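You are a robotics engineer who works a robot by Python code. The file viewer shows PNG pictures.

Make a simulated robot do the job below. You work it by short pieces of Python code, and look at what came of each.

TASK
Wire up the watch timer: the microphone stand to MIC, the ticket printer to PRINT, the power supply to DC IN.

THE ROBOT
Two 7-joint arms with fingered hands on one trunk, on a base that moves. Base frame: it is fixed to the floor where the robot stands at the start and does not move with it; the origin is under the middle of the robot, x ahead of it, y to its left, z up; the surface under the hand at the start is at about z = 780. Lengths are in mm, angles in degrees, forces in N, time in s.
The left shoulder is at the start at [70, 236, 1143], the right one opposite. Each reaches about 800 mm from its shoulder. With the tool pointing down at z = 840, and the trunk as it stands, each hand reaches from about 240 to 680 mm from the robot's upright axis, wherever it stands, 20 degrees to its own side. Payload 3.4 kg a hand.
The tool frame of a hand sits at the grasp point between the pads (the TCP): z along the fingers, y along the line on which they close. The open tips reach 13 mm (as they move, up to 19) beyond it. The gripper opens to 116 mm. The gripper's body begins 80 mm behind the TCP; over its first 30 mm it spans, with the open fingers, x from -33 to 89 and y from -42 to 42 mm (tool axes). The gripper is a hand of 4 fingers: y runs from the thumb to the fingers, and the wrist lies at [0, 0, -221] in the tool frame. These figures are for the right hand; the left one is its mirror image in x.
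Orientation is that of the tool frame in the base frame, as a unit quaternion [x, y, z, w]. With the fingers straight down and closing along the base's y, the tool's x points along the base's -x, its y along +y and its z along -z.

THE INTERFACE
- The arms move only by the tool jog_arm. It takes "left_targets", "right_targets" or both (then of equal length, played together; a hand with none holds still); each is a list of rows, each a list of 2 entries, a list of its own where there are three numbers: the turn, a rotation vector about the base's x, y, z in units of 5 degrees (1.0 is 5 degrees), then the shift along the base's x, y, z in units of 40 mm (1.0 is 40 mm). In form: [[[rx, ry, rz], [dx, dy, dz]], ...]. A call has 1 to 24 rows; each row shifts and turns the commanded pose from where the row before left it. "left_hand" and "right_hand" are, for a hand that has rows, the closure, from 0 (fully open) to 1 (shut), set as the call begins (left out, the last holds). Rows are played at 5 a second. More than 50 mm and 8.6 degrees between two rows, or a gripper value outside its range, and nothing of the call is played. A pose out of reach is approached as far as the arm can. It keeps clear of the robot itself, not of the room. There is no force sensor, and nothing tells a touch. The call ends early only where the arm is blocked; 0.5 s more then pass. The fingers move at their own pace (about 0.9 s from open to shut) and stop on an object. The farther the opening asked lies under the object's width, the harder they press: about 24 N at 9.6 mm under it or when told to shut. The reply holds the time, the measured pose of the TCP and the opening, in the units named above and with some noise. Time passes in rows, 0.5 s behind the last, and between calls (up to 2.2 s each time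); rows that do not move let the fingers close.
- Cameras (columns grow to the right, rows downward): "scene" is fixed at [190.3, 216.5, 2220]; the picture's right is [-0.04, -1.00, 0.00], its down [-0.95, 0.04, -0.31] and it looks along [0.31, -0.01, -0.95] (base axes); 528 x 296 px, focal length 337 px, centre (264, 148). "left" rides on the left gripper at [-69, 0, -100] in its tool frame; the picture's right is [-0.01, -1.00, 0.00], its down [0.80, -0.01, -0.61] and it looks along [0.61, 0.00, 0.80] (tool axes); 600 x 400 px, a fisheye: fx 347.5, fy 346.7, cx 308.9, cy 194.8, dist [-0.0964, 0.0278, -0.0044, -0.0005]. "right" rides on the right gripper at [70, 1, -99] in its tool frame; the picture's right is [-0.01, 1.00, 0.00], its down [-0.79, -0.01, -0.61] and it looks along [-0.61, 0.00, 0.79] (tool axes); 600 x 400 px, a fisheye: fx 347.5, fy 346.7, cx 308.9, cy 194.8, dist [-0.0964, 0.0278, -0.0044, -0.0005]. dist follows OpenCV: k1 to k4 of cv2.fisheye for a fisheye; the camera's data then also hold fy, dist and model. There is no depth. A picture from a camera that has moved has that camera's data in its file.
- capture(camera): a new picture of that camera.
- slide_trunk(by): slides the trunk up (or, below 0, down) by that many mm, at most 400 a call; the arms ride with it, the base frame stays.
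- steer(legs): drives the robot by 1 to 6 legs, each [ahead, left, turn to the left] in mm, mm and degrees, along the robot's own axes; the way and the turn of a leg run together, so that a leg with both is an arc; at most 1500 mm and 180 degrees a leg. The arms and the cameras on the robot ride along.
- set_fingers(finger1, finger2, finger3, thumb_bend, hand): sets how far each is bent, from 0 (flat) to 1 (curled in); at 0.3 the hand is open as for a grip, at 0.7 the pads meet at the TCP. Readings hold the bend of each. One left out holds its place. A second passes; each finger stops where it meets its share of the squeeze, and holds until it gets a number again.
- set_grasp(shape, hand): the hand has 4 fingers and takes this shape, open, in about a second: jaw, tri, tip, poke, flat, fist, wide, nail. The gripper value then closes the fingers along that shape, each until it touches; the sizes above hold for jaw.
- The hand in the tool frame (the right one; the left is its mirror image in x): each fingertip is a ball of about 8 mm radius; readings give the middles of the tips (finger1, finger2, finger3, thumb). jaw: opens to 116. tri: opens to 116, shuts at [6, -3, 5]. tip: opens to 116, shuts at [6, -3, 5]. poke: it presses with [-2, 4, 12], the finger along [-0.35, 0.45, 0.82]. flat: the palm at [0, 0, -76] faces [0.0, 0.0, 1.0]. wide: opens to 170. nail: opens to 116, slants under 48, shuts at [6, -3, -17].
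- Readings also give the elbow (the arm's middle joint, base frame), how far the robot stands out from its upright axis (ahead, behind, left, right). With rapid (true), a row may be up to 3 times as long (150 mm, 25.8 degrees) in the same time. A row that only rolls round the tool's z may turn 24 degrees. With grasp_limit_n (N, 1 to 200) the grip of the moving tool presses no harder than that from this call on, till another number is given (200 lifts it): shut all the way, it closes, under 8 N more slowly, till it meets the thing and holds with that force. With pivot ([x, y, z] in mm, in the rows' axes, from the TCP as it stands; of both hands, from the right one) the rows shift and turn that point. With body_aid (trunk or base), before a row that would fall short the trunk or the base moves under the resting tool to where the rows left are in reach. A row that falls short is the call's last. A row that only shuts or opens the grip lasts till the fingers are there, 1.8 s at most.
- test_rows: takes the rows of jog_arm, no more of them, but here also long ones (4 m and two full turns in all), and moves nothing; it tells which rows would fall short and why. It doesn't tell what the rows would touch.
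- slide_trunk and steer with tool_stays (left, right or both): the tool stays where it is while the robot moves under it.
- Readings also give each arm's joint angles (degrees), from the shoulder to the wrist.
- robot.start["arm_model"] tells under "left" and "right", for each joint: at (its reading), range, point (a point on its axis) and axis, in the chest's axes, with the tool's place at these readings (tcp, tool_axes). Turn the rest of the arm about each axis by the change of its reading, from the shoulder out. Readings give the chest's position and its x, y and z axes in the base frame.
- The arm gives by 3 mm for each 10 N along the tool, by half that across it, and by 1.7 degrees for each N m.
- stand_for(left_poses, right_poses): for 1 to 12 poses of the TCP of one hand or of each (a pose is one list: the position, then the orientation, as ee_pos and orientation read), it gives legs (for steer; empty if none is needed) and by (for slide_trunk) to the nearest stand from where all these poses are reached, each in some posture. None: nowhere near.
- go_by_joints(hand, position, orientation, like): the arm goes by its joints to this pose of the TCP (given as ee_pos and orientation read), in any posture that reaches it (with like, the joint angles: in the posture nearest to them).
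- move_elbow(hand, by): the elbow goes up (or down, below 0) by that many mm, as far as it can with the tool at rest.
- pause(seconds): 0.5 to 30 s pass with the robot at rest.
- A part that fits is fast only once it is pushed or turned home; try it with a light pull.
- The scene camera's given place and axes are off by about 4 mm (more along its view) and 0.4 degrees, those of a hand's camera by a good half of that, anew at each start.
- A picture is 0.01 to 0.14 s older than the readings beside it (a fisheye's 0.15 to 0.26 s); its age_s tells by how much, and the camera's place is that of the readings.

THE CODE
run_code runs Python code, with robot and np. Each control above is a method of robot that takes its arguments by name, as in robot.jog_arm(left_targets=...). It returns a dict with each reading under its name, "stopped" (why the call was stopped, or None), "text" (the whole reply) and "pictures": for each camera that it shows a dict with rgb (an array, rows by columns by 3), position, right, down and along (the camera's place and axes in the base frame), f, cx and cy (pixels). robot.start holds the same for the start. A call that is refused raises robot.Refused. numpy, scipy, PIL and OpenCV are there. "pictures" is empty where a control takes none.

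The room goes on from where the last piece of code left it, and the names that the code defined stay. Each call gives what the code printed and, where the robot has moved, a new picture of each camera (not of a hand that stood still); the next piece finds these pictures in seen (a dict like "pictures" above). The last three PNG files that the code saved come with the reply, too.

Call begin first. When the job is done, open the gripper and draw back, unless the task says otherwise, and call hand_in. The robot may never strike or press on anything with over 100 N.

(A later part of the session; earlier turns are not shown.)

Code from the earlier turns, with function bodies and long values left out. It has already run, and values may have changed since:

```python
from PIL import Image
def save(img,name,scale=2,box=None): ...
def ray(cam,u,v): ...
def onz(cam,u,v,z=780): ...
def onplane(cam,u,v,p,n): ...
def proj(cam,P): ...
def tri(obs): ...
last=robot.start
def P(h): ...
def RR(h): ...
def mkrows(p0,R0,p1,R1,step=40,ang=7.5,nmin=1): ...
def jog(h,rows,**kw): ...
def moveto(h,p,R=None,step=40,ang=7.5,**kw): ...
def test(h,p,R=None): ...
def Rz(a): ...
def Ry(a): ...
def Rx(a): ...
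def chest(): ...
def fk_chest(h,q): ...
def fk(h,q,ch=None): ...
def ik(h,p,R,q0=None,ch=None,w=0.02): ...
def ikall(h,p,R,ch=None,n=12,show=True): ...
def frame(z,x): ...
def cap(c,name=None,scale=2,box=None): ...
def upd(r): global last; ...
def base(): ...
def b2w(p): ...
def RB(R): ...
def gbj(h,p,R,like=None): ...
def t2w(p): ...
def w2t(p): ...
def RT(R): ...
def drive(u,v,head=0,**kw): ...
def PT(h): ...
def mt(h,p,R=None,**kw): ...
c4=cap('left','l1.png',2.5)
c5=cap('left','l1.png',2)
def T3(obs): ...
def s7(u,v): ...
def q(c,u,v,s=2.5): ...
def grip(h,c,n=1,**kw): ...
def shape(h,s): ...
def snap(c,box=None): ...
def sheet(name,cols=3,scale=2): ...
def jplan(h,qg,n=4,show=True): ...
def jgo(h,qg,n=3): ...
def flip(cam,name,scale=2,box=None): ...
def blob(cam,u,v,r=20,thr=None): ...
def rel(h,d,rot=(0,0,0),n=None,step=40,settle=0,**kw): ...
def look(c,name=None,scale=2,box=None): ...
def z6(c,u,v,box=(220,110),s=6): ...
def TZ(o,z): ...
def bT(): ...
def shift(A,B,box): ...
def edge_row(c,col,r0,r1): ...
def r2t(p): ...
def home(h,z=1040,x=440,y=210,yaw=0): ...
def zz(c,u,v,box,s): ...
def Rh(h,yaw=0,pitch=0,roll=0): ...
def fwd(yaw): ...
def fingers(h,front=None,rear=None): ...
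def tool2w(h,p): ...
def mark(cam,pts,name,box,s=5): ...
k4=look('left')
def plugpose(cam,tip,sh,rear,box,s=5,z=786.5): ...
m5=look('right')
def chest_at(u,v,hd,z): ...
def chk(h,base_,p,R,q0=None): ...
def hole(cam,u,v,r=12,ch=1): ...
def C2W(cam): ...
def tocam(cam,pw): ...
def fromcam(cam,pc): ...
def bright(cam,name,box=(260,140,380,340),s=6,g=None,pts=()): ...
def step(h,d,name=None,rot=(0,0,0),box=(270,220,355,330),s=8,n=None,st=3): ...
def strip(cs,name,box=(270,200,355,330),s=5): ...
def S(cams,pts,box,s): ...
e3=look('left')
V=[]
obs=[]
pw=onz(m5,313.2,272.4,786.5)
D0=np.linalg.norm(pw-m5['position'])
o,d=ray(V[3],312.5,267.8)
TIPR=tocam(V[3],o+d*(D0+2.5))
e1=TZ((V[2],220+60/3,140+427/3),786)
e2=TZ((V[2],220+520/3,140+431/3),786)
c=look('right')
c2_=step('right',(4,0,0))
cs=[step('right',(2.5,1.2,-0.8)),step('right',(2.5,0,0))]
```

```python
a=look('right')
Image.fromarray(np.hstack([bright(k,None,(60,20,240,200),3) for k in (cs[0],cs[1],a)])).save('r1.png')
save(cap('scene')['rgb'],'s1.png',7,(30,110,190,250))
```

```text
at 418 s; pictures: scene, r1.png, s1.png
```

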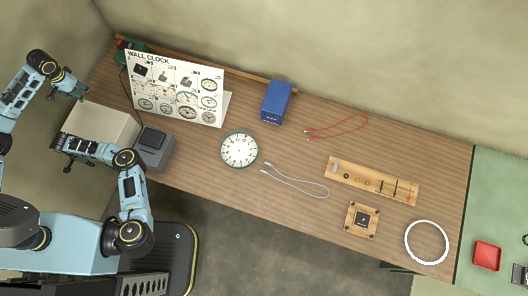

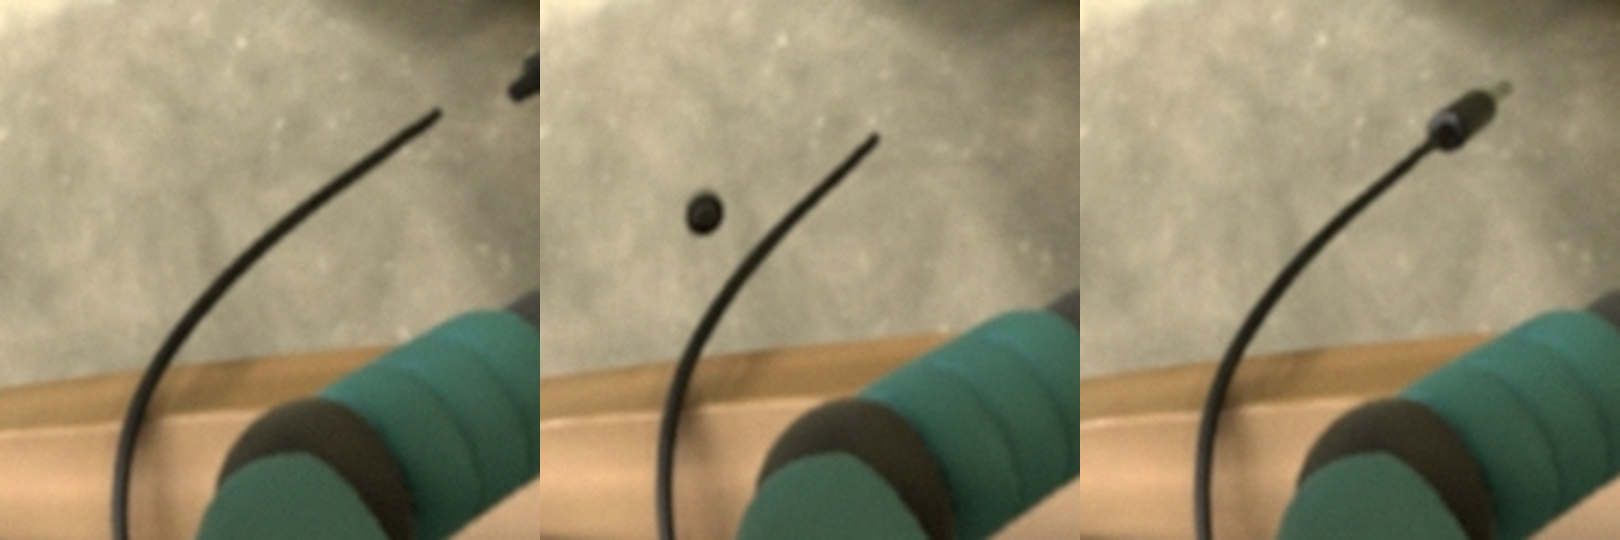

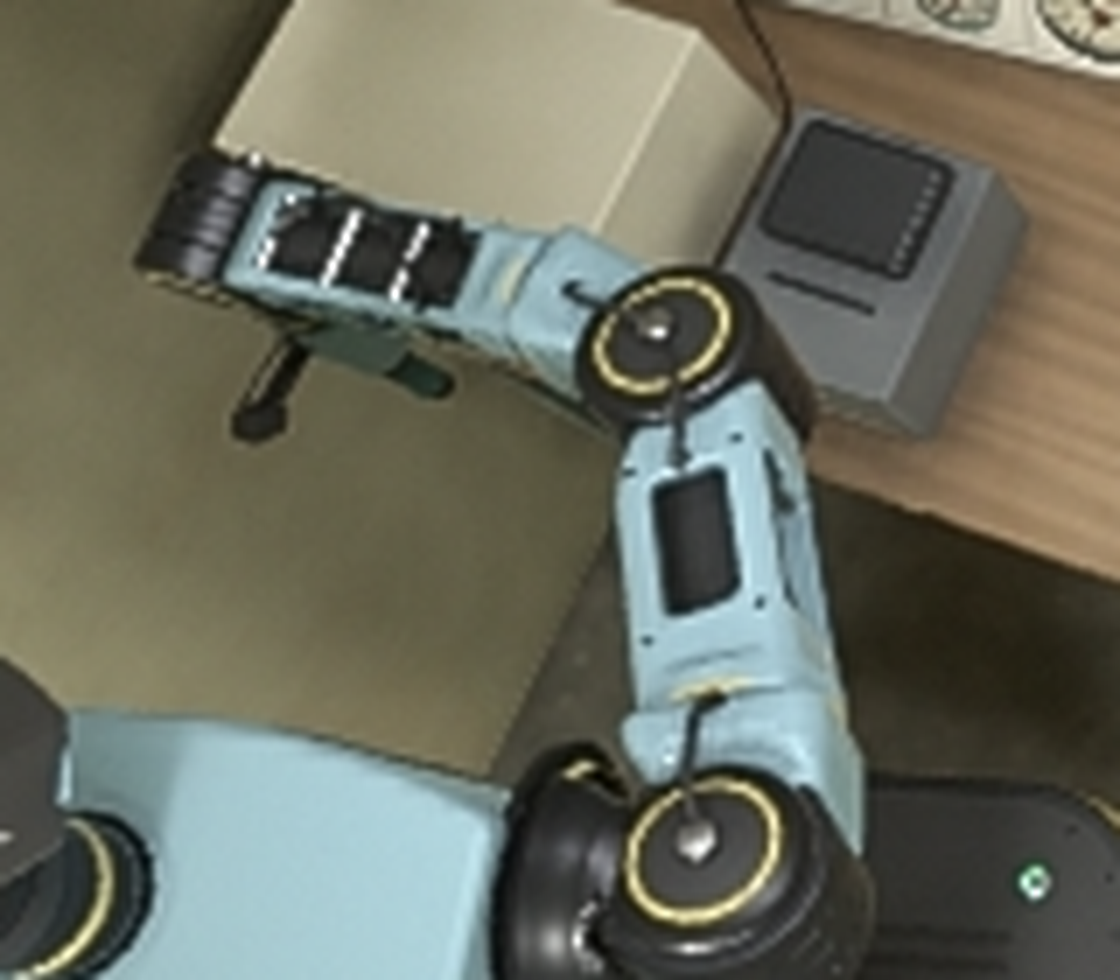

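```python
fingers('right',front=0.45,rear=0.3)
upd(robot.pause(seconds=3))
H=[]
for p in [(200,1060,860),(140,1020,860),(120,980,800)]:
    mt('right',p,Rh('right'),step=20); upd(robot.pause(seconds=1)); H.append(look('right'))
Image.fromarray(np.hstack([bright(k,None,(140,0,440,300),2) for k in H])).save('r1.png')
```

```text
right tips [[18.8, 67.4, 4.8], [-19.3, 42.8, 5.3], [-18.8, -40.2, 5.3], [19.5, -66.1, 5.6]] bend [0.29, 0.46, 0.48, 0.3] gap 117.5
right T [ 201.77 1059.65  860.  ] err [ 1.77 -0.35  0.  ] ang 0.7 j [73.3, -5.2, -94.7, 88.6, 73.0, -86.3, 20.7] elbowT [ 277.61  764.67 1107.1 ]
right T [ 137.61 1020.04  861.  ] err [-2.39  0.04  1.  ] ang 0.48 j [71.8, -2.4, -97.8, 104.3, 70.4, -87.9, 33.0] elbowT [ 280.61  748.17 1103.3 ]
right T [122.77 980.49 799.  ] err [ 2.77  0.49 -1.  ] ang 0.13 j [66.4, 2.6, -106.3, 108.8, 61.7, -82.5, 36.7] elbowT [ 276.05  722.2  1075.4 ]
at 431 s; pictures: scene, right, r1.png
```

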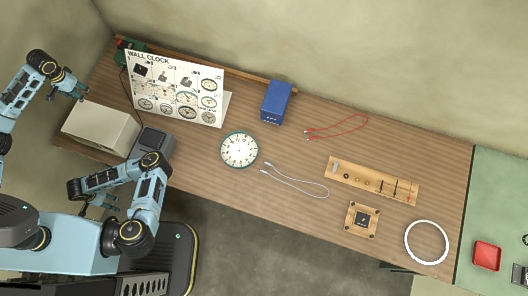

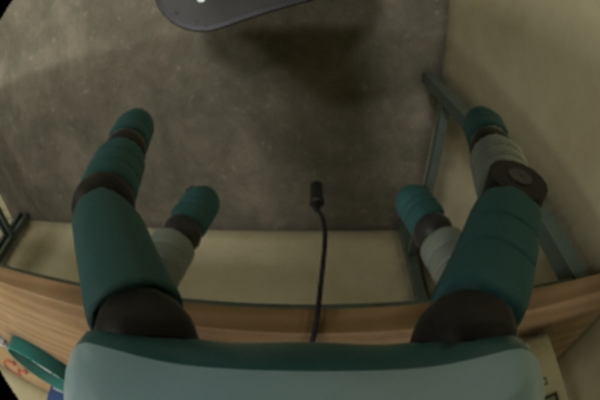

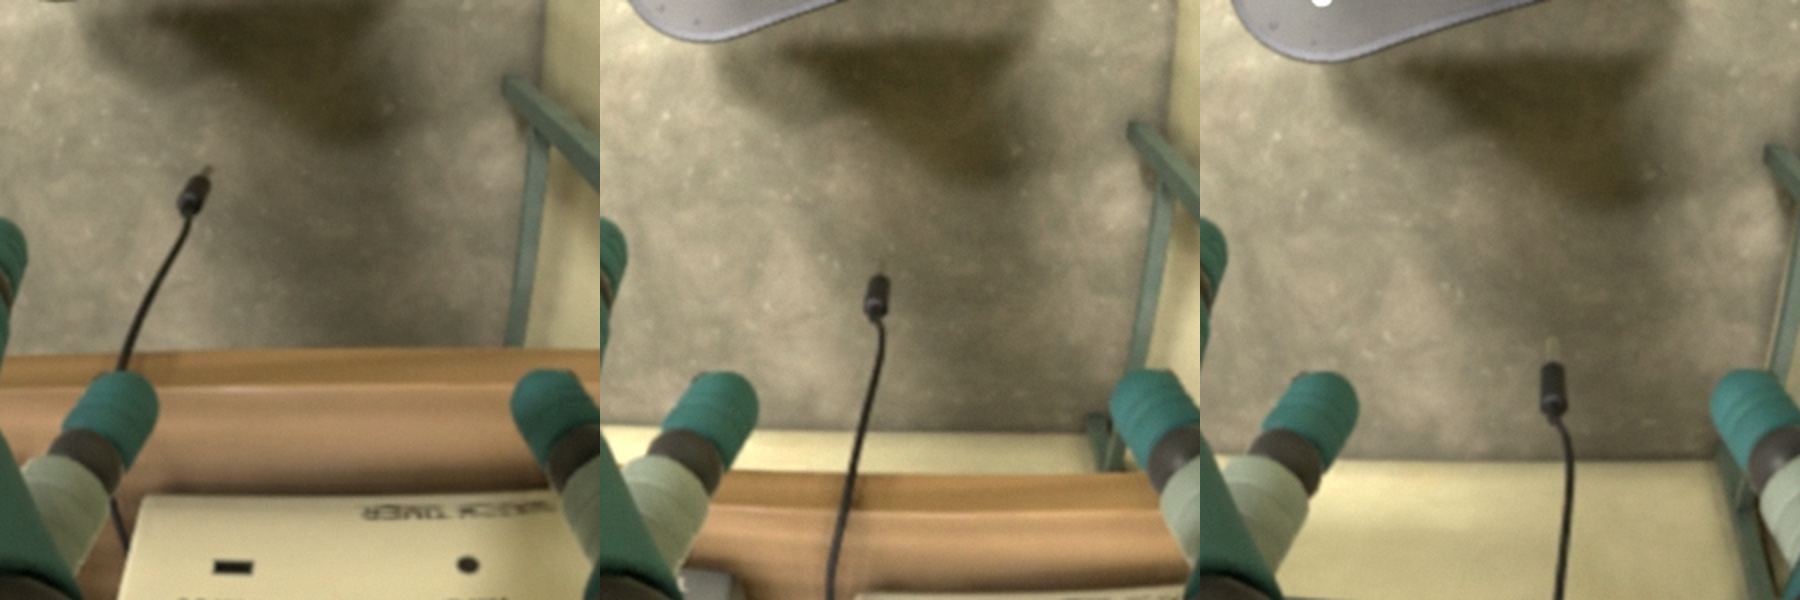

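```python
box=(140,0,440,300)
for nm,pts in dict(rear=[(190,204),(875,308),(1553,405)],sh=[(199,184),(879,282),(1552,369)],tip=[(208,167),(882,262),(1552,338)]).items():
    print(nm,T3(S(H,pts,box,2)))
print('edge',[TZ((H[1],140+u/2,v/2),780) for u,v in [(250,508),(450,507)]])
def Rflat(h,az):  # level hand, camera on top, fingers toward azimuth az
    return frame(fwd(az),[0,0,-1] if h=='left' else [0,0,1])
for bs in [(-330,700,0,900),(-330,700,0,950),(-280,700,0,900)]:
    chk('left',bs,[225,985,670],Rflat('left',-70),[48,44,-44,98,143,-41,18])
    chk('left',bs,[225,985,670],Rflat('left',-90),[48,44,-44,98,143,-41,18])
for bs in [(-250,850,0,900),(-200,850,0,900),(-200,850,15,900)]:
    chk('right',bs,[225,985,670],Rflat('right',90),[48,44,-44,98,143,-41,18])
```

```text
rear (array([256.11, 986.28, 644.11]), [0.6, 1.0, 0.4])
sh (array([255.43, 986.17, 616.19]), [0.4, 0.9, 0.5])
tip (array([255.3 , 986.33, 588.94]), [0.8, 1.8, 1.1])
edge [array([265.52, 985.3 , 780.  ]), array([ 265.18, 1062.58,  780.  ])]
left (-330, 700, 0, 900) [225, 985, 670] q [ 27.  36.  -6.  56. 125. -86.  -4.] err 0.0 mg 29 elbow [-136. 1096.  715.]
left (-330, 700, 0, 900) [225, 985, 670] q [  59.   31.  -40.   11.  134. -110.  -21.] err 15.0 mg 5 elbow [ -42. 1063.  796.]
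left (-330, 700, 0, 950) [225, 985, 670] q [ 31.  32.  -6.  41. 121. -90. -14.] err 0.0 mg 25 elbow [-117. 1078.  765.]
left (-330, 700, 0, 950) [225, 985, 670] q [  55.   31.  -47.   11.  141. -105.  -26.] err 28.3 mg 9 elbow [ -50. 1060.  828.]
left (-280, 700, 0, 900) [225, 985, 670] q [ 11.  39.   2.  72. 128. -82.  -1.] err 0.0 mg 33 elbow [-143. 1111.  699.]
left (-280, 700, 0, 900) [225, 985, 670] q [  40.   38.  -20.   39.  128. -108.  -11.] err 0.0 mg 7 elbow [ -48. 1096.  748.]
right (-250, 850, 0, 900) [225, 985, 670] q [ 29.   7. -39.  76. 110. -55.   6.] err 0.0 mg 30 elbow [-31. 598. 672.]
right (-200, 850, 0, 900) [225, 985, 670] q [ 22.  14. -43.  89. 109. -48.   9.] err 0.0 mg 37 elbow [-10. 569. 659.]
right (-200, 850, 15, 900) [225, 985, 670] q [ 12.  34. -37. 105. 119. -36.   6.] err 0.0 mg 39 elbow [ 33. 527. 674.]
at 431 s; pictures: none, as the robot has not moved
```

```python
mt('right',[170,900,980],Rh('right',5),step=30)
mt('right',r2t([400,-230,1020]),Rh('right',15),step=35)
grip('right',0.6,n=3); grip('left',0.6,n=3)
drive(-330,700,0)
print(PT('left'),PT('right'))
home('right',1050,x=380,y=260)
mt('left',[170,1000,1000],Rh('left',30),step=35)
test('left',t2w([150,1040,950]),RT(Rh('left',120)))
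```

```text
right T [169.3  900.76 980.5 ] err [-0.7   0.76  0.5 ] ang 0.51 j [83.9, 23.1, -83.1, 133.4, 88.7, -96.7, 29.8] elbowT [ 313.15  632.31 1167.6 ]
right T [ 359.5   734.66 1020.9 ] err [1.12 0.2  0.9 ] ang 0.37 j [82.9, 63.9, -73.6, 122.5, 92.3, -100.1, -31.5] elbowT [ 242.94  456.14 1189.  ]
right jaw c 0.6 gap 46.1 tips [[20.0, 32.6, 5.7], [-19.1, 31.0, 4.3], [-18.6, -30.3, 5.0], [18.6, -30.7, 4.6]] bend [0.54, 0.54, 0.54, 0.54]
left jaw c 0.6 gap 45.8 tips [[-18.6, 31.0, 5.0], [19.0, 31.2, 4.3], [19.3, -31.1, 4.6], [-18.1, -30.0, 5.8]] bend [0.54, 0.54, 0.54, 0.54]
base T [-333.62  695.17    0.  ] -0.29999999999999716 stands out [654.0, 263.0, 363.0, 537.0]
[ 270.37  839.08 1039.8 ] [  67.39  465.04 1019.  ]
right T [  44.64  432.35 1049.6 ] err [-0.38 -0.83 -0.4 ] ang 0.24 j [85.0, 71.6, -69.7, 126.1, 97.7, -103.2, -34.8] elbowT [-151.79  208.85 1200.  ]
left T [169.55 999.57 999.8 ] err [-0.45 -0.43 -0.2 ] ang 0.28 j [72.9, 56.7, -63.6, 94.1, 81.5, -102.3, -25.6] elbowT [ -95.05 1145.61 1160.7 ]
every row is in reach
left fingertips at the last pose, as now bent (base frame): [[540.0, 908.0, 946.0], [534.0, 946.0, 947.0], [473.0, 935.0, 946.0], [479.0, 899.0, 946.0]]
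at 449 s; pictures: scene, right, left
```

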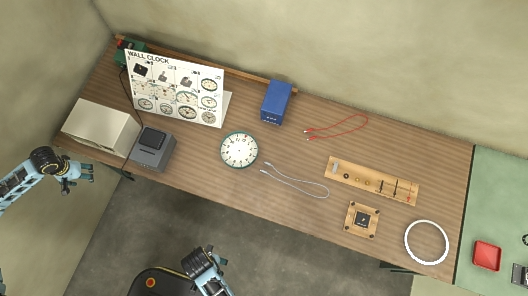

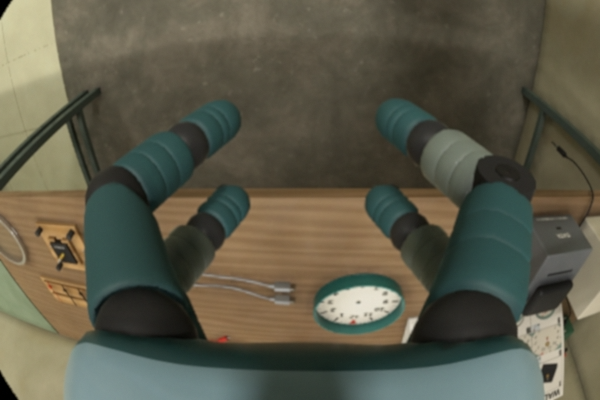

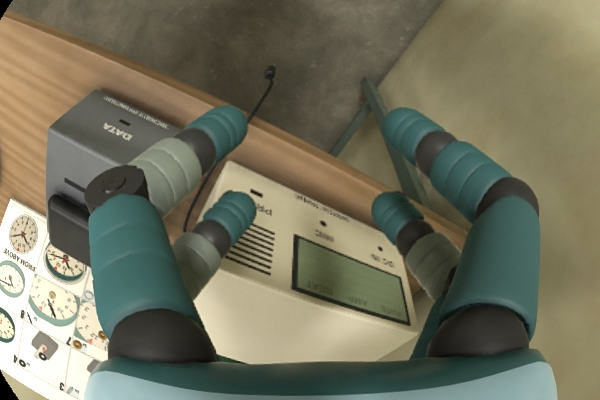

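```python
mt('left',[150,1030,950],Rh('left',125),step=35)
r=test('left',t2w([190,1030,960]),RT(Rflat('left',-55)))
if 'every row' in r['text']: mt('left',[190,1030,960],Rflat('left',-55),step=30,ang=6)
print(last['stands out'])
```

```text
left T [ 149.9  1032.24  951.1 ] err [-0.1   2.24  1.1 ] ang 0.48 j [63.7, 63.0, -61.2, 97.6, 79.1, -96.7, 66.1] elbowT [-123.97 1163.15 1142.7 ]
every row is in reach
left fingertips at the last pose, as now bent (base frame): [[571.0, 899.0, 979.0], [570.0, 900.0, 941.0], [510.0, 883.0, 941.0], [511.0, 884.0, 978.0]]
left T [ 189.86 1029.96  959.1 ] err [-0.14 -0.04 -0.9 ] ang 0.22 j [4.1, 60.6, -16.0, 76.9, 162.4, -60.2, -18.7] elbowT [-225.99 1168.82 1058.1 ]
[560.0, 263.0, 571.0, 554.0]
at 459 s; pictures: scene, left
```

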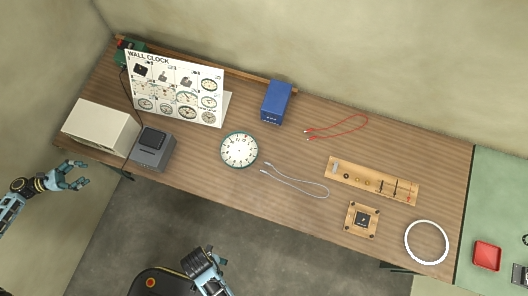

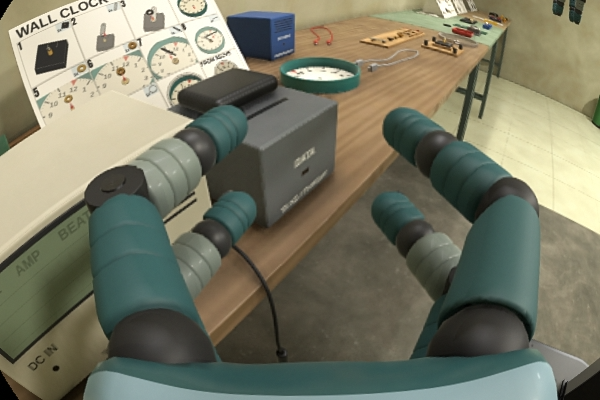

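```python
upd(robot.slide_trunk(by=-308))
G=[look('left')]
print(PT('left'))
mt('left',[215,1065,651],Rflat('left',-55),step=15); G.append(look('left'))
mt('left',[232,1020,651],Rflat('left',-55),step=15); G.append(look('left'))
Image.fromarray(np.hstack([bright(k,None,(200,60,400,300),3) for k in G])).save('l1.png')
```

```text
[ 189.43 1028.83  652.8 ]
left T [ 214.96 1066.63  652.6 ] err [-0.04  1.63  1.6 ] ang 0.15 j [15.4, 50.9, -10.5, 60.5, 146.6, -72.1, -11.6] elbowT [-188.37 1142.9   724.6 ]
left T [ 232.11 1018.17  649.2 ] err [ 0.11 -1.83 -1.8 ] ang 0.57 j [14.9, 45.8, -9.1, 66.5, 141.1, -66.0, -9.2] elbowT [-183.05 1123.64  712.6 ]
at 470 s; pictures: scene, right, left, l1.png
```

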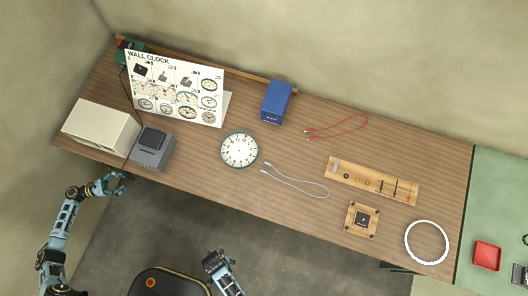

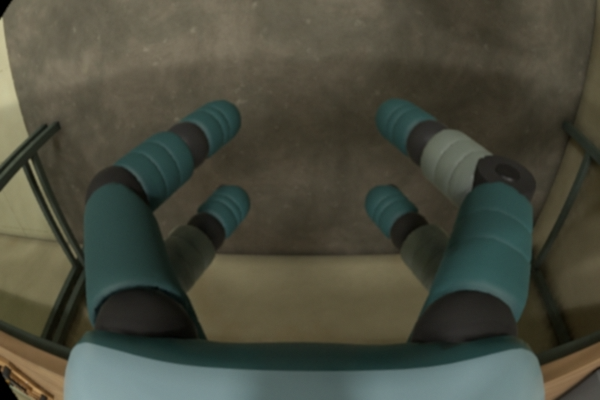

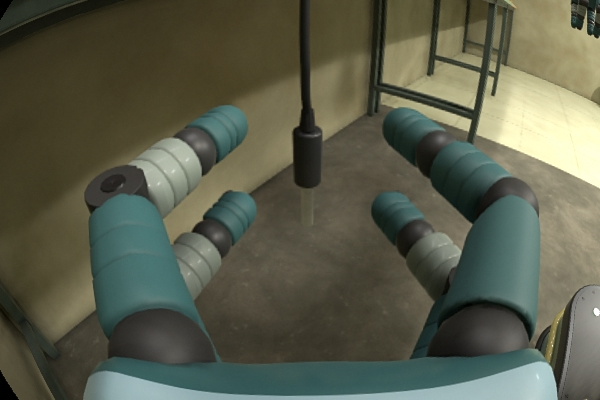

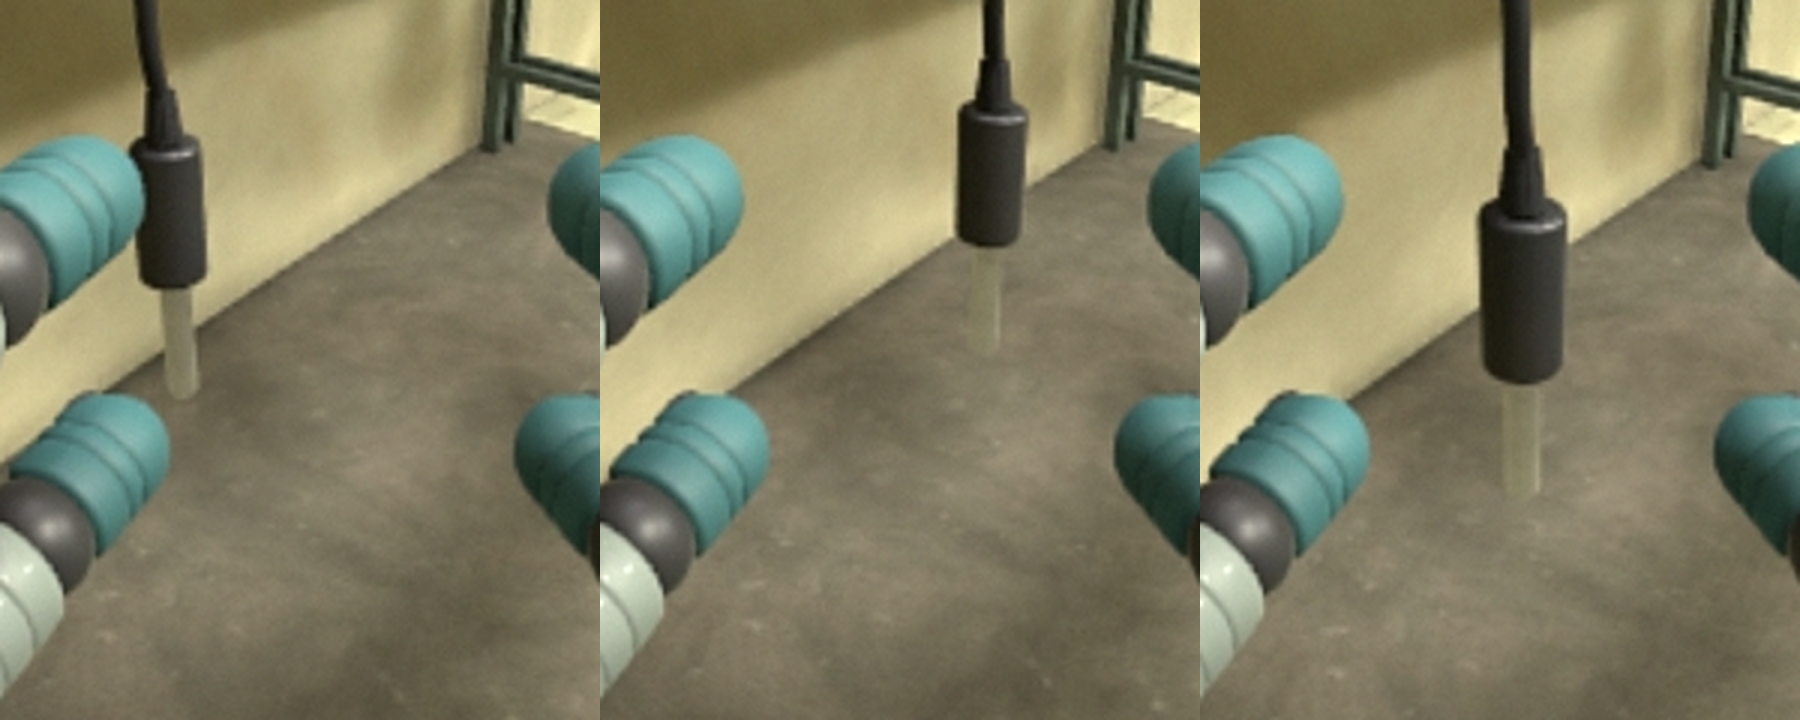

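```python
box=(200,60,400,300)
pr,e=T3(S(G,[(167,147),(993,112),(1523,213)],box,3)); print(pr,e)
print(T3(S(G,[(182,398),(985,357),(1521,500)],box,3)))
c=G[-1]; o,d=ray(c,313.8,188.0); want=w2t(o+d*129.5); print('want',want,'move',pr-want)
rel('left',pr-want,step=6,settle=2)
upd(robot.pause(seconds=1)); c=look('left'); print(PT('left'))
strip([e2,c],'l1.png',box=(250,140,380,300),s=6)
```

```text
[256.99 987.42 648.55] [0.4, 0.9, 0.8]
(array([254.77, 990.59, 594.32]), [0.2, 0.2, 0.4])
want [ 235.49 1014.07  640.66] move [ 21.5  -26.65   7.89]
[254.   991.46 657.  ]
Traceback (most recent call last):
  File "code97", line 8, in <module>
    strip([e2,c],'l1.png',box=(250,140,380,300),s=6)
    ~~~~~^^^^^^^^^^^^^^^^^^^^^^^^^^^^^^^^^^^^^^^^^^^
  File "code67", line 7, in strip
    Image.fromarray(np.hstack([bright(c,None,box,s) for c in cs])).save(name)
                               ~~~~~~^^^^^^^^^^^^^^
  File "code66", line 6, in bright
    a=cam['rgb'][box[1]:box[3],box[0]:box[2]].astype(float)
      ~~~^^^^^^^
IndexError: only integers, slices (`:`), ellipsis (`...`), numpy.newaxis (`None`) and integer or boolean arrays are valid indices
at 475 s; pictures: scene, left
```

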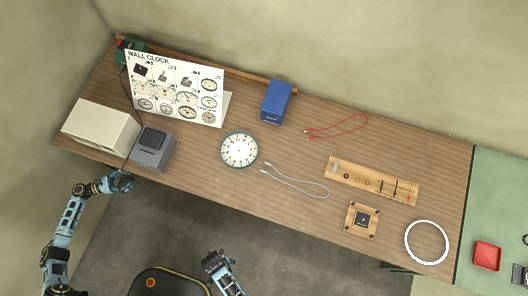

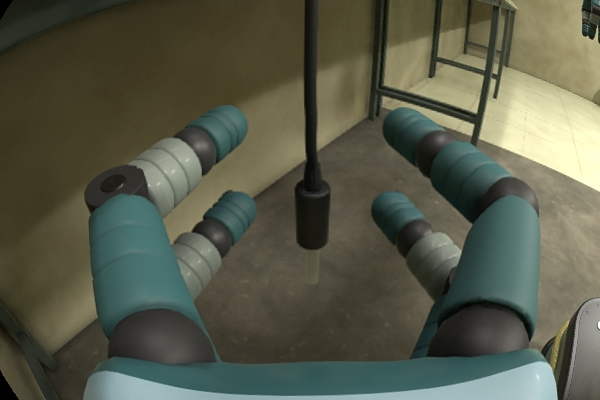

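```python
def width(cam,row,c0=285,c1=342):
    g=cam['rgb'][row-2:row+3,c0:c1].astype(float).sum(2).mean(0); d=np.abs(np.gradient(g)); n=len(g)
    def pk(i): 
        w=d[i-1:i+2]; return i+(w[2]-w[0])/max(w.sum(),1e-6)
    l=int(np.argmax(d[3:n//2-8]))+3; r=int(np.argmax(d[n//2+8:-3]))+n//2+8
    return round(pk(r)-pk(l),2),round(c0+(pk(r)+pk(l))/2,2)
print(width(c,195),width(c,215),'k4',width(k4,192),width(k4,212),'e3',width(e3,192))
strip([k4,e3,c],'l1.png',box=(270,140,360,300),s=6)
```

```text
(np.float64(35.66), np.float64(312.09)) (np.float64(32.31), np.float64(312.0)) k4 (np.float64(35.64), np.float64(313.97)) (np.float64(33.85), np.float64(314.08)) e3 (np.float64(35.39), np.float64(311.92))
at 475 s; pictures: l1.png
```

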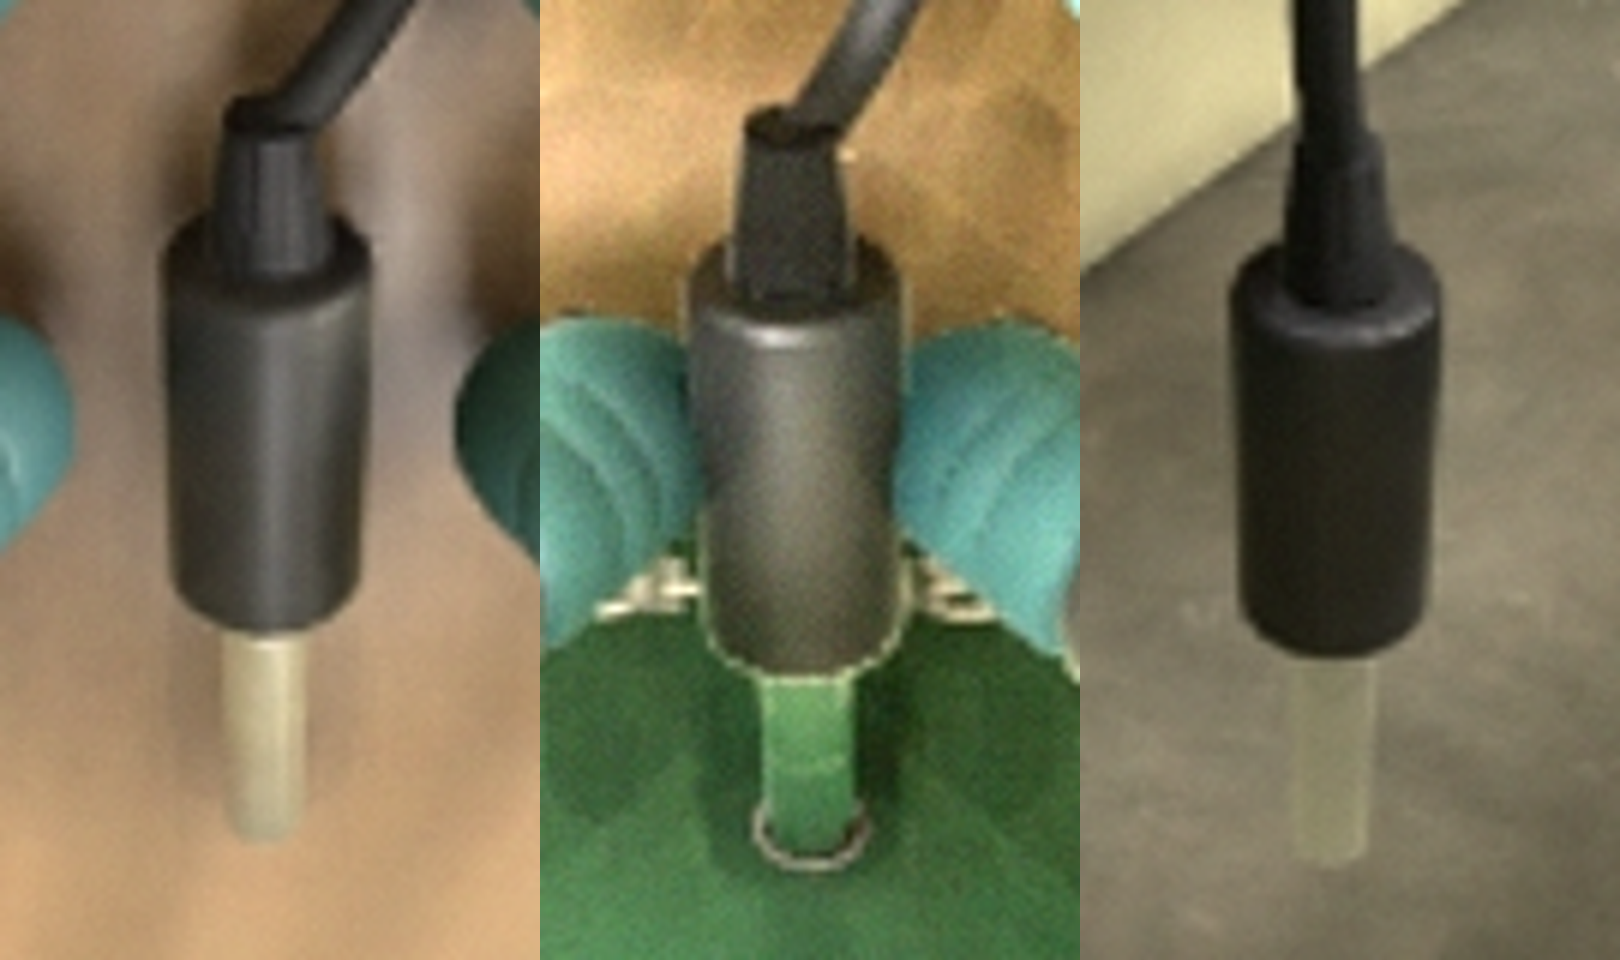

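```python
D=fwd(-55); side=fwd(35)
rel('left',D*1.2+side*0.5+[0,0,1.0],settle=2)
grip('left',0.8,n=3)
upd(robot.pause(seconds=1)); j0=look('left')
fingers('left',front=0.72); j1=look('left'); print(last['left_fingertips'],PT('left'))
strip([j0,j1],'l1.png',box=(260,140,370,300),s=6)
```

```text
left jaw c 0.8 gap 23.3 tips [[-19.5, 19.2, 4.3], [19.0, 18.7, 5.1], [18.7, -19.6, 4.1], [-18.0, -18.8, 4.4]] bend [0.62, 0.62, 0.63, 0.62]
left tips [[-19.5, 19.2, 4.3], [18.8, 12.0, 5.2], [18.9, -14.2, 6.5], [-18.0, -18.8, 4.4]] bend [0.62, 0.68, 0.66, 0.62] gap 23.7
[[-19.5, 19.2, 4.3], [18.8, 12.0, 5.2], [18.9, -14.2, 6.5], [-18.0, -18.8, 4.4]] [253.81 990.   657.9 ]
at 483 s; pictures: scene, left, l1.png
```

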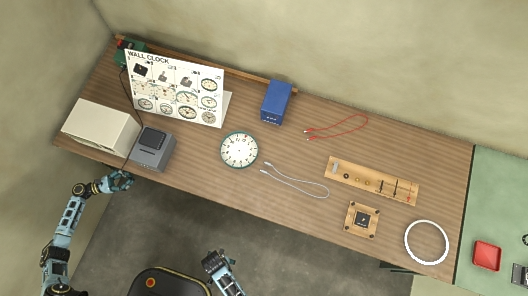

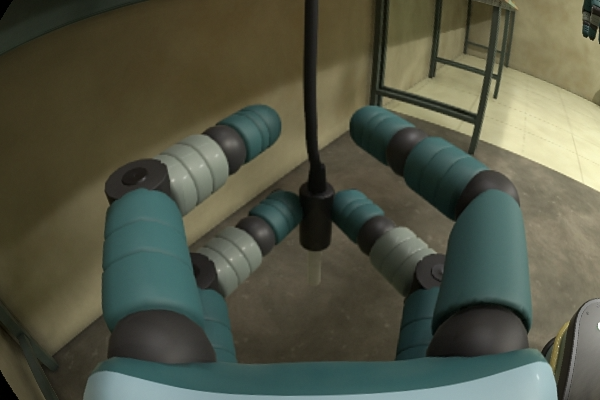

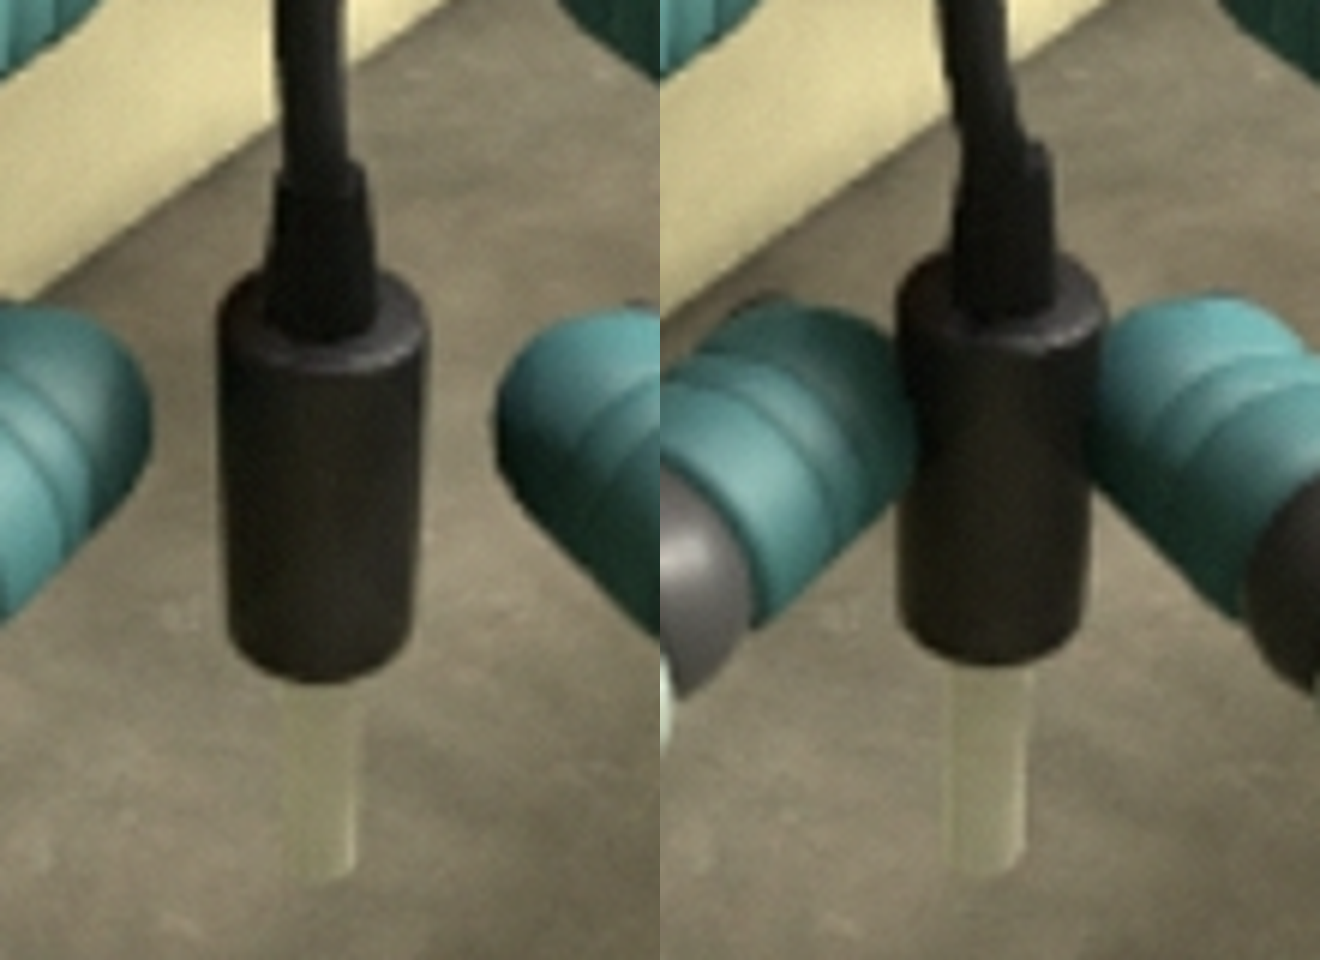

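```python
mt('left',[195,1020,685],Rflat('left',-55),step=20)
upd(robot.slide_trunk(by=215))
r=test('left',t2w([180,1010,890]),RT(Rh('left',125)))
if 'every row' in r['text']: mt('left',[180,1010,890],Rh('left',125),step=30,ang=6)
j2=look('left')
strip([j1,j2],'l1.png',box=(260,140,370,300),s=6)
```

```text
left T [ 194.68 1021.4   685.5 ] err [-0.32  1.4   0.5 ] ang 0.22 j [0.7, 50.0, 2.5, 82.4, 141.2, -62.0, -2.5] elbowT [-232.21 1139.88  715.5 ]
every row is in reach
left fingertips at the last pose, as now bent (base frame): [[547.0, 869.0, 887.0], [530.0, 904.0, 886.0], [505.0, 898.0, 885.0], [509.0, 861.0, 887.0]]
left T [ 179.16 1009.8   891.6 ] err [-0.84 -0.2   1.6 ] ang 0.28 j [60.8, 51.8, -48.1, 90.9, 71.9, -107.3, 65.1] elbowT [ -93.63 1135.57 1031.9 ]
at 491 s; pictures: scene, right, left, l1.png
```

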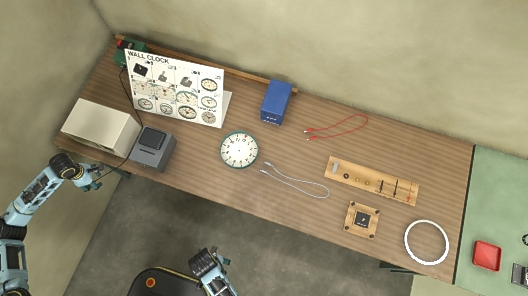

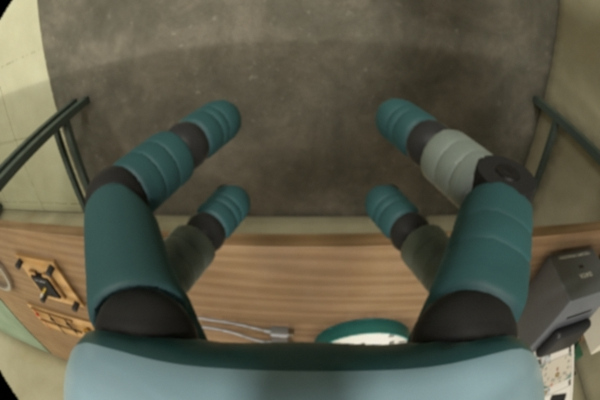

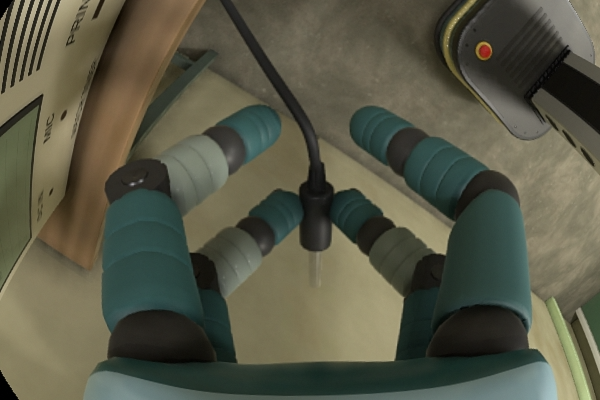

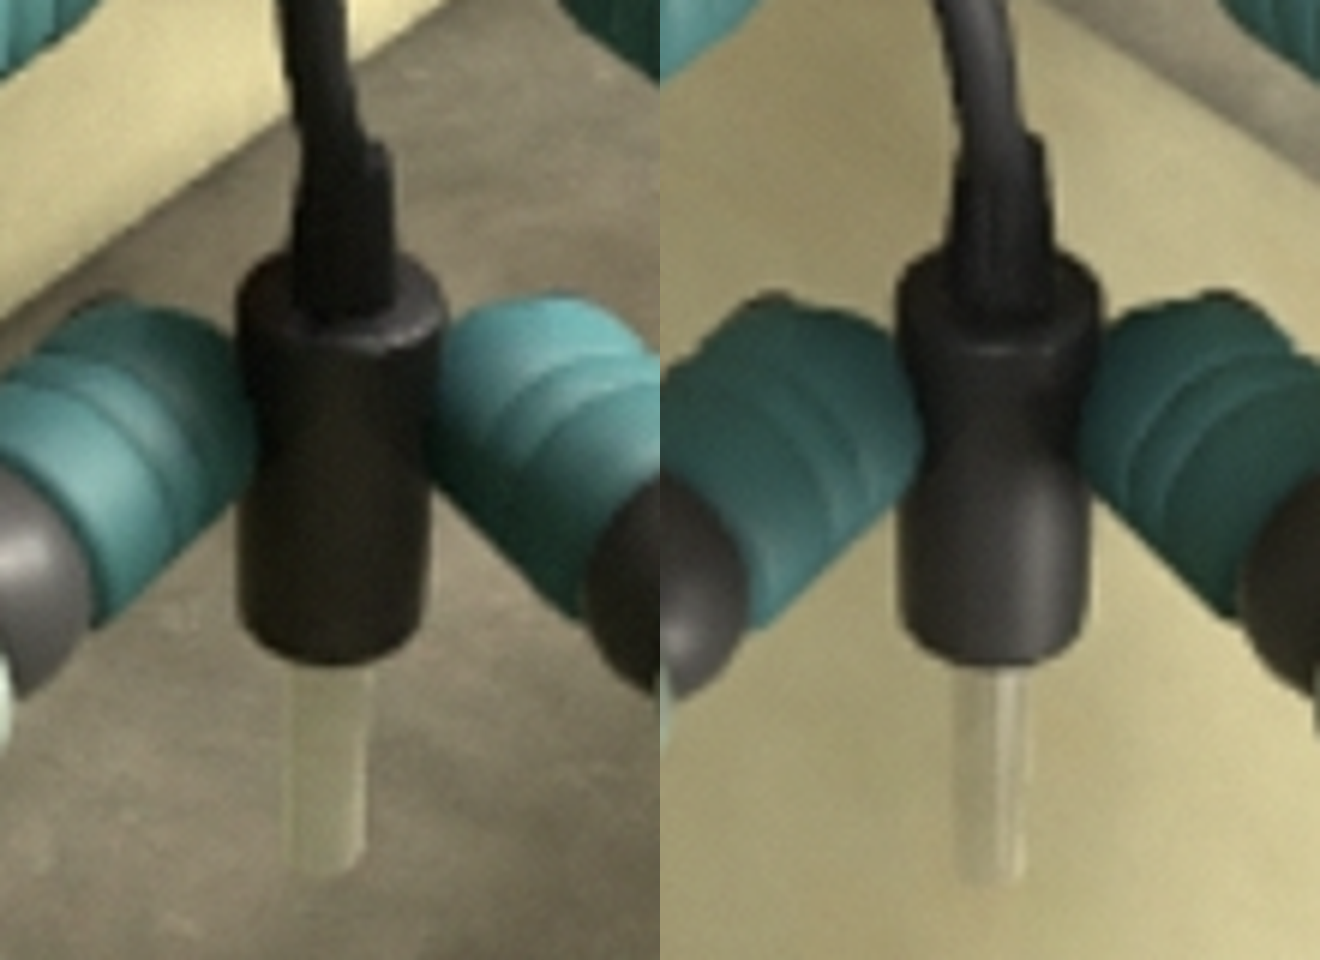

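```python
fingers('left',rear=0.27)
mt('left',[190,1030,880],Rh('left',60),step=30,ang=6)
mt('left',[210,1060,860],Rh('left',-1),step=30,ang=6)
drive(-235,750,0,tool_stays='left')
V=[]
for p in [(240,1090,862),(240,1090,818)]:
    mt('left',p,Rh('left',-1),step=20); V.append(look('left'))
Image.fromarray(np.hstack([bright(k,None,(220,140,440,350),3) for k in V])).save('l1.png')
```

```text
left tips [[-18.7, 53.2, 5.7], [18.8, 12.0, 5.2], [19.1, -12.8, 5.6], [-17.8, -66.6, 4.0]] bend [0.39, 0.67, 0.66, 0.3] gap 104.9
left T [ 190.86 1030.12  879.9 ] err [ 0.86  0.12 -0.1 ] ang 0.36 j [63.7, 53.1, -53.5, 85.8, 73.2, -103.0, -4.4] elbowT [ -92.97 1137.52 1041.1 ]
left T [ 210.82 1059.74  861.3 ] err [ 0.82 -0.26  1.3 ] ang 0.26 j [65.5, 52.3, -57.1, 77.0, 72.4, -98.6, -71.7] elbowT [ -85.54 1131.66 1043.8 ]
base T [-233.9   754.44    0.  ] 0.40000000000000213 stands out [497.0, 263.0, 548.0, 555.0]
left T [ 239.86 1091.05  860.6 ] err [-0.14  1.05 -1.4 ] ang 0.14 j [60.3, 63.5, -56.8, 99.2, 78.3, -97.8, -60.0] elbowT [ -34.96 1220.22 1044.8 ]
left T [ 239.61 1090.    817.9 ] err [-0.39  0.   -0.1 ] ang 0.04 j [56.0, 62.8, -58.7, 98.1, 75.3, -92.3, -60.3] elbowT [ -36.26 1221.12 1032.1 ]
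at 504 s; pictures: scene, right, left, l1.png
```

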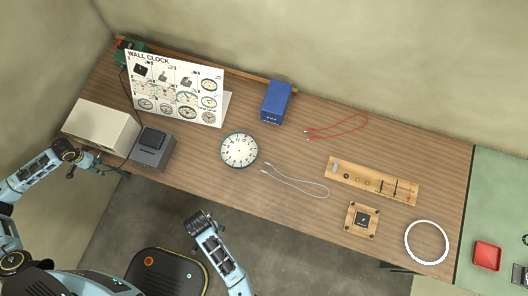

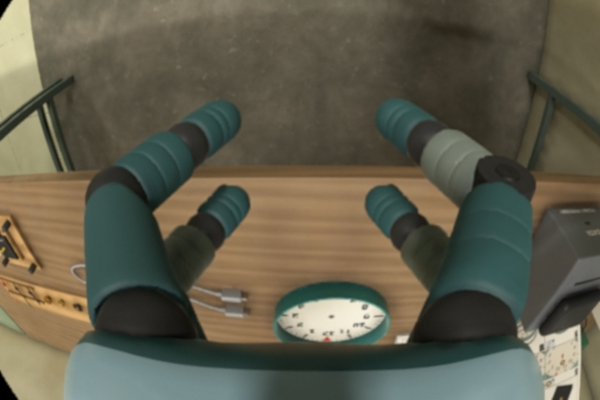

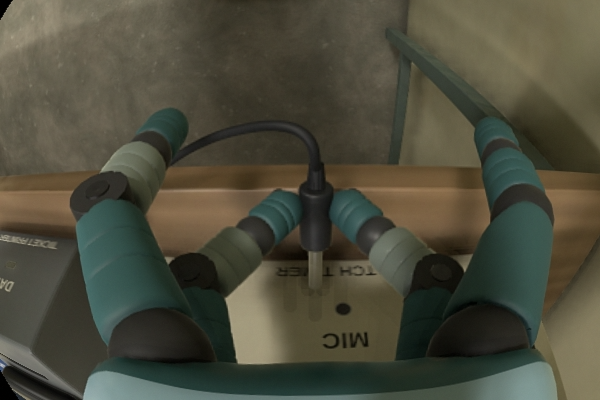

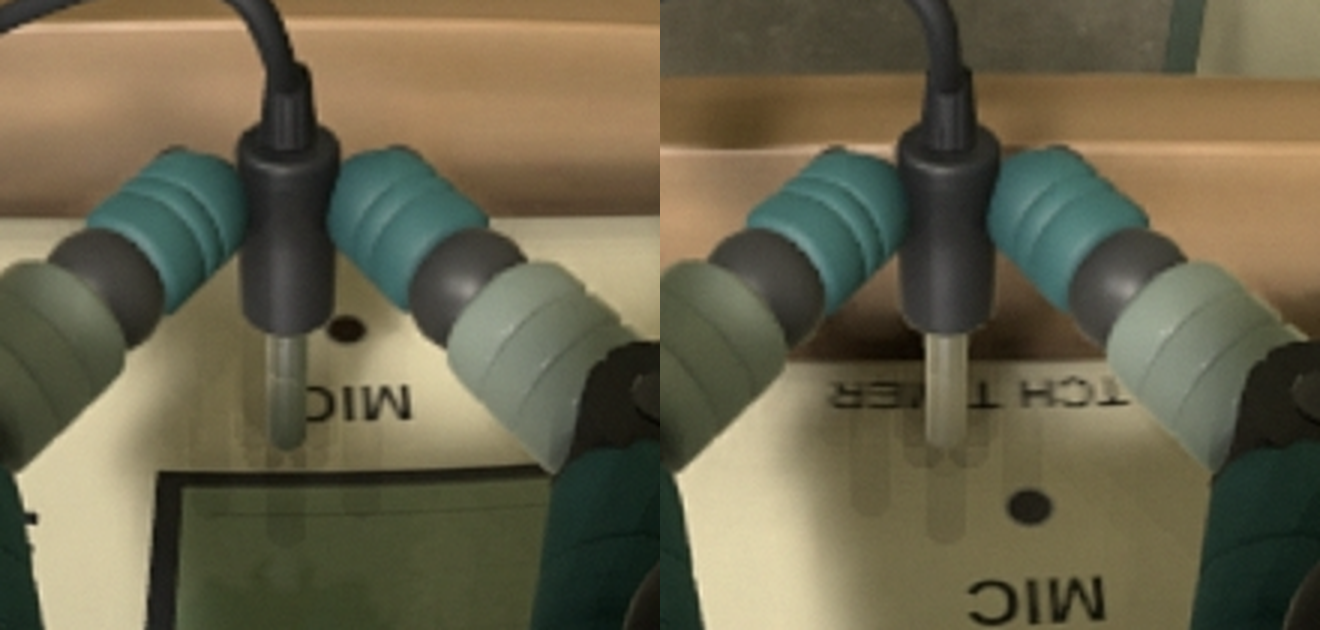

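```python
uv1,_=hole(V[1],343,309); uv0=np.array([220+346/3,140+329/3])-.33
print(uv0,uv1,T3([(V[0],*uv0),(V[1],*uv1)]),T3([(V[0],*uv0),(V[1],*uv1),(c4,684/2.5,600/2.5),(c5,739/2,487/2)]))
c=V[1]; o,d=ray(c,315,287); TIPL=tocam(c,o+d*170); tp=w2t(fromcam(c,TIPL)); print('tip',tp)
for z in (815,817,819): print(TZ((c,*uv1),z))
ea=TZ((c,220+(800-660)/3,140+361/3),786);eb=TZ((c,220+(1110-660)/3,140+360/3),786); print('edge',ea,eb,np.degrees(np.arctan2(-(eb-ea)[0],(eb-ea)[1])))
SK=TZ((c,*uv1),817)
rel('left',(SK[0]-tp[0]-8,SK[1]-tp[1],SK[2]-tp[2]),step=6,settle=1)
c=look('left'); print(PT('left'),w2t(fromcam(c,TIPL)))
strip([c],'l1.png',box=(265,170,365,340),s=6)
```

```text
[335.   249.34] [342.64 308.58] (array([ 325.93, 1106.2 ,  816.07]), [0.2, 0.2]) (array([ 323.7 , 1105.42,  818.23]), [0.4, 0.9, 1.5, 0.4])
tip [ 307.4  1091.72  814.99]
[ 327.5  1106.58  815.  ]
[ 324.49 1106.26  817.  ]
[ 321.47 1105.94  819.  ]
edge [ 320.1  1064.39  786.  ] [ 320.66 1123.86  786.  ] -0.5389730197598834
[ 247.94 1103.39  818.5 ] [ 315.46 1107.06  817.66]
at 506 s; pictures: scene, left, l1.png
```

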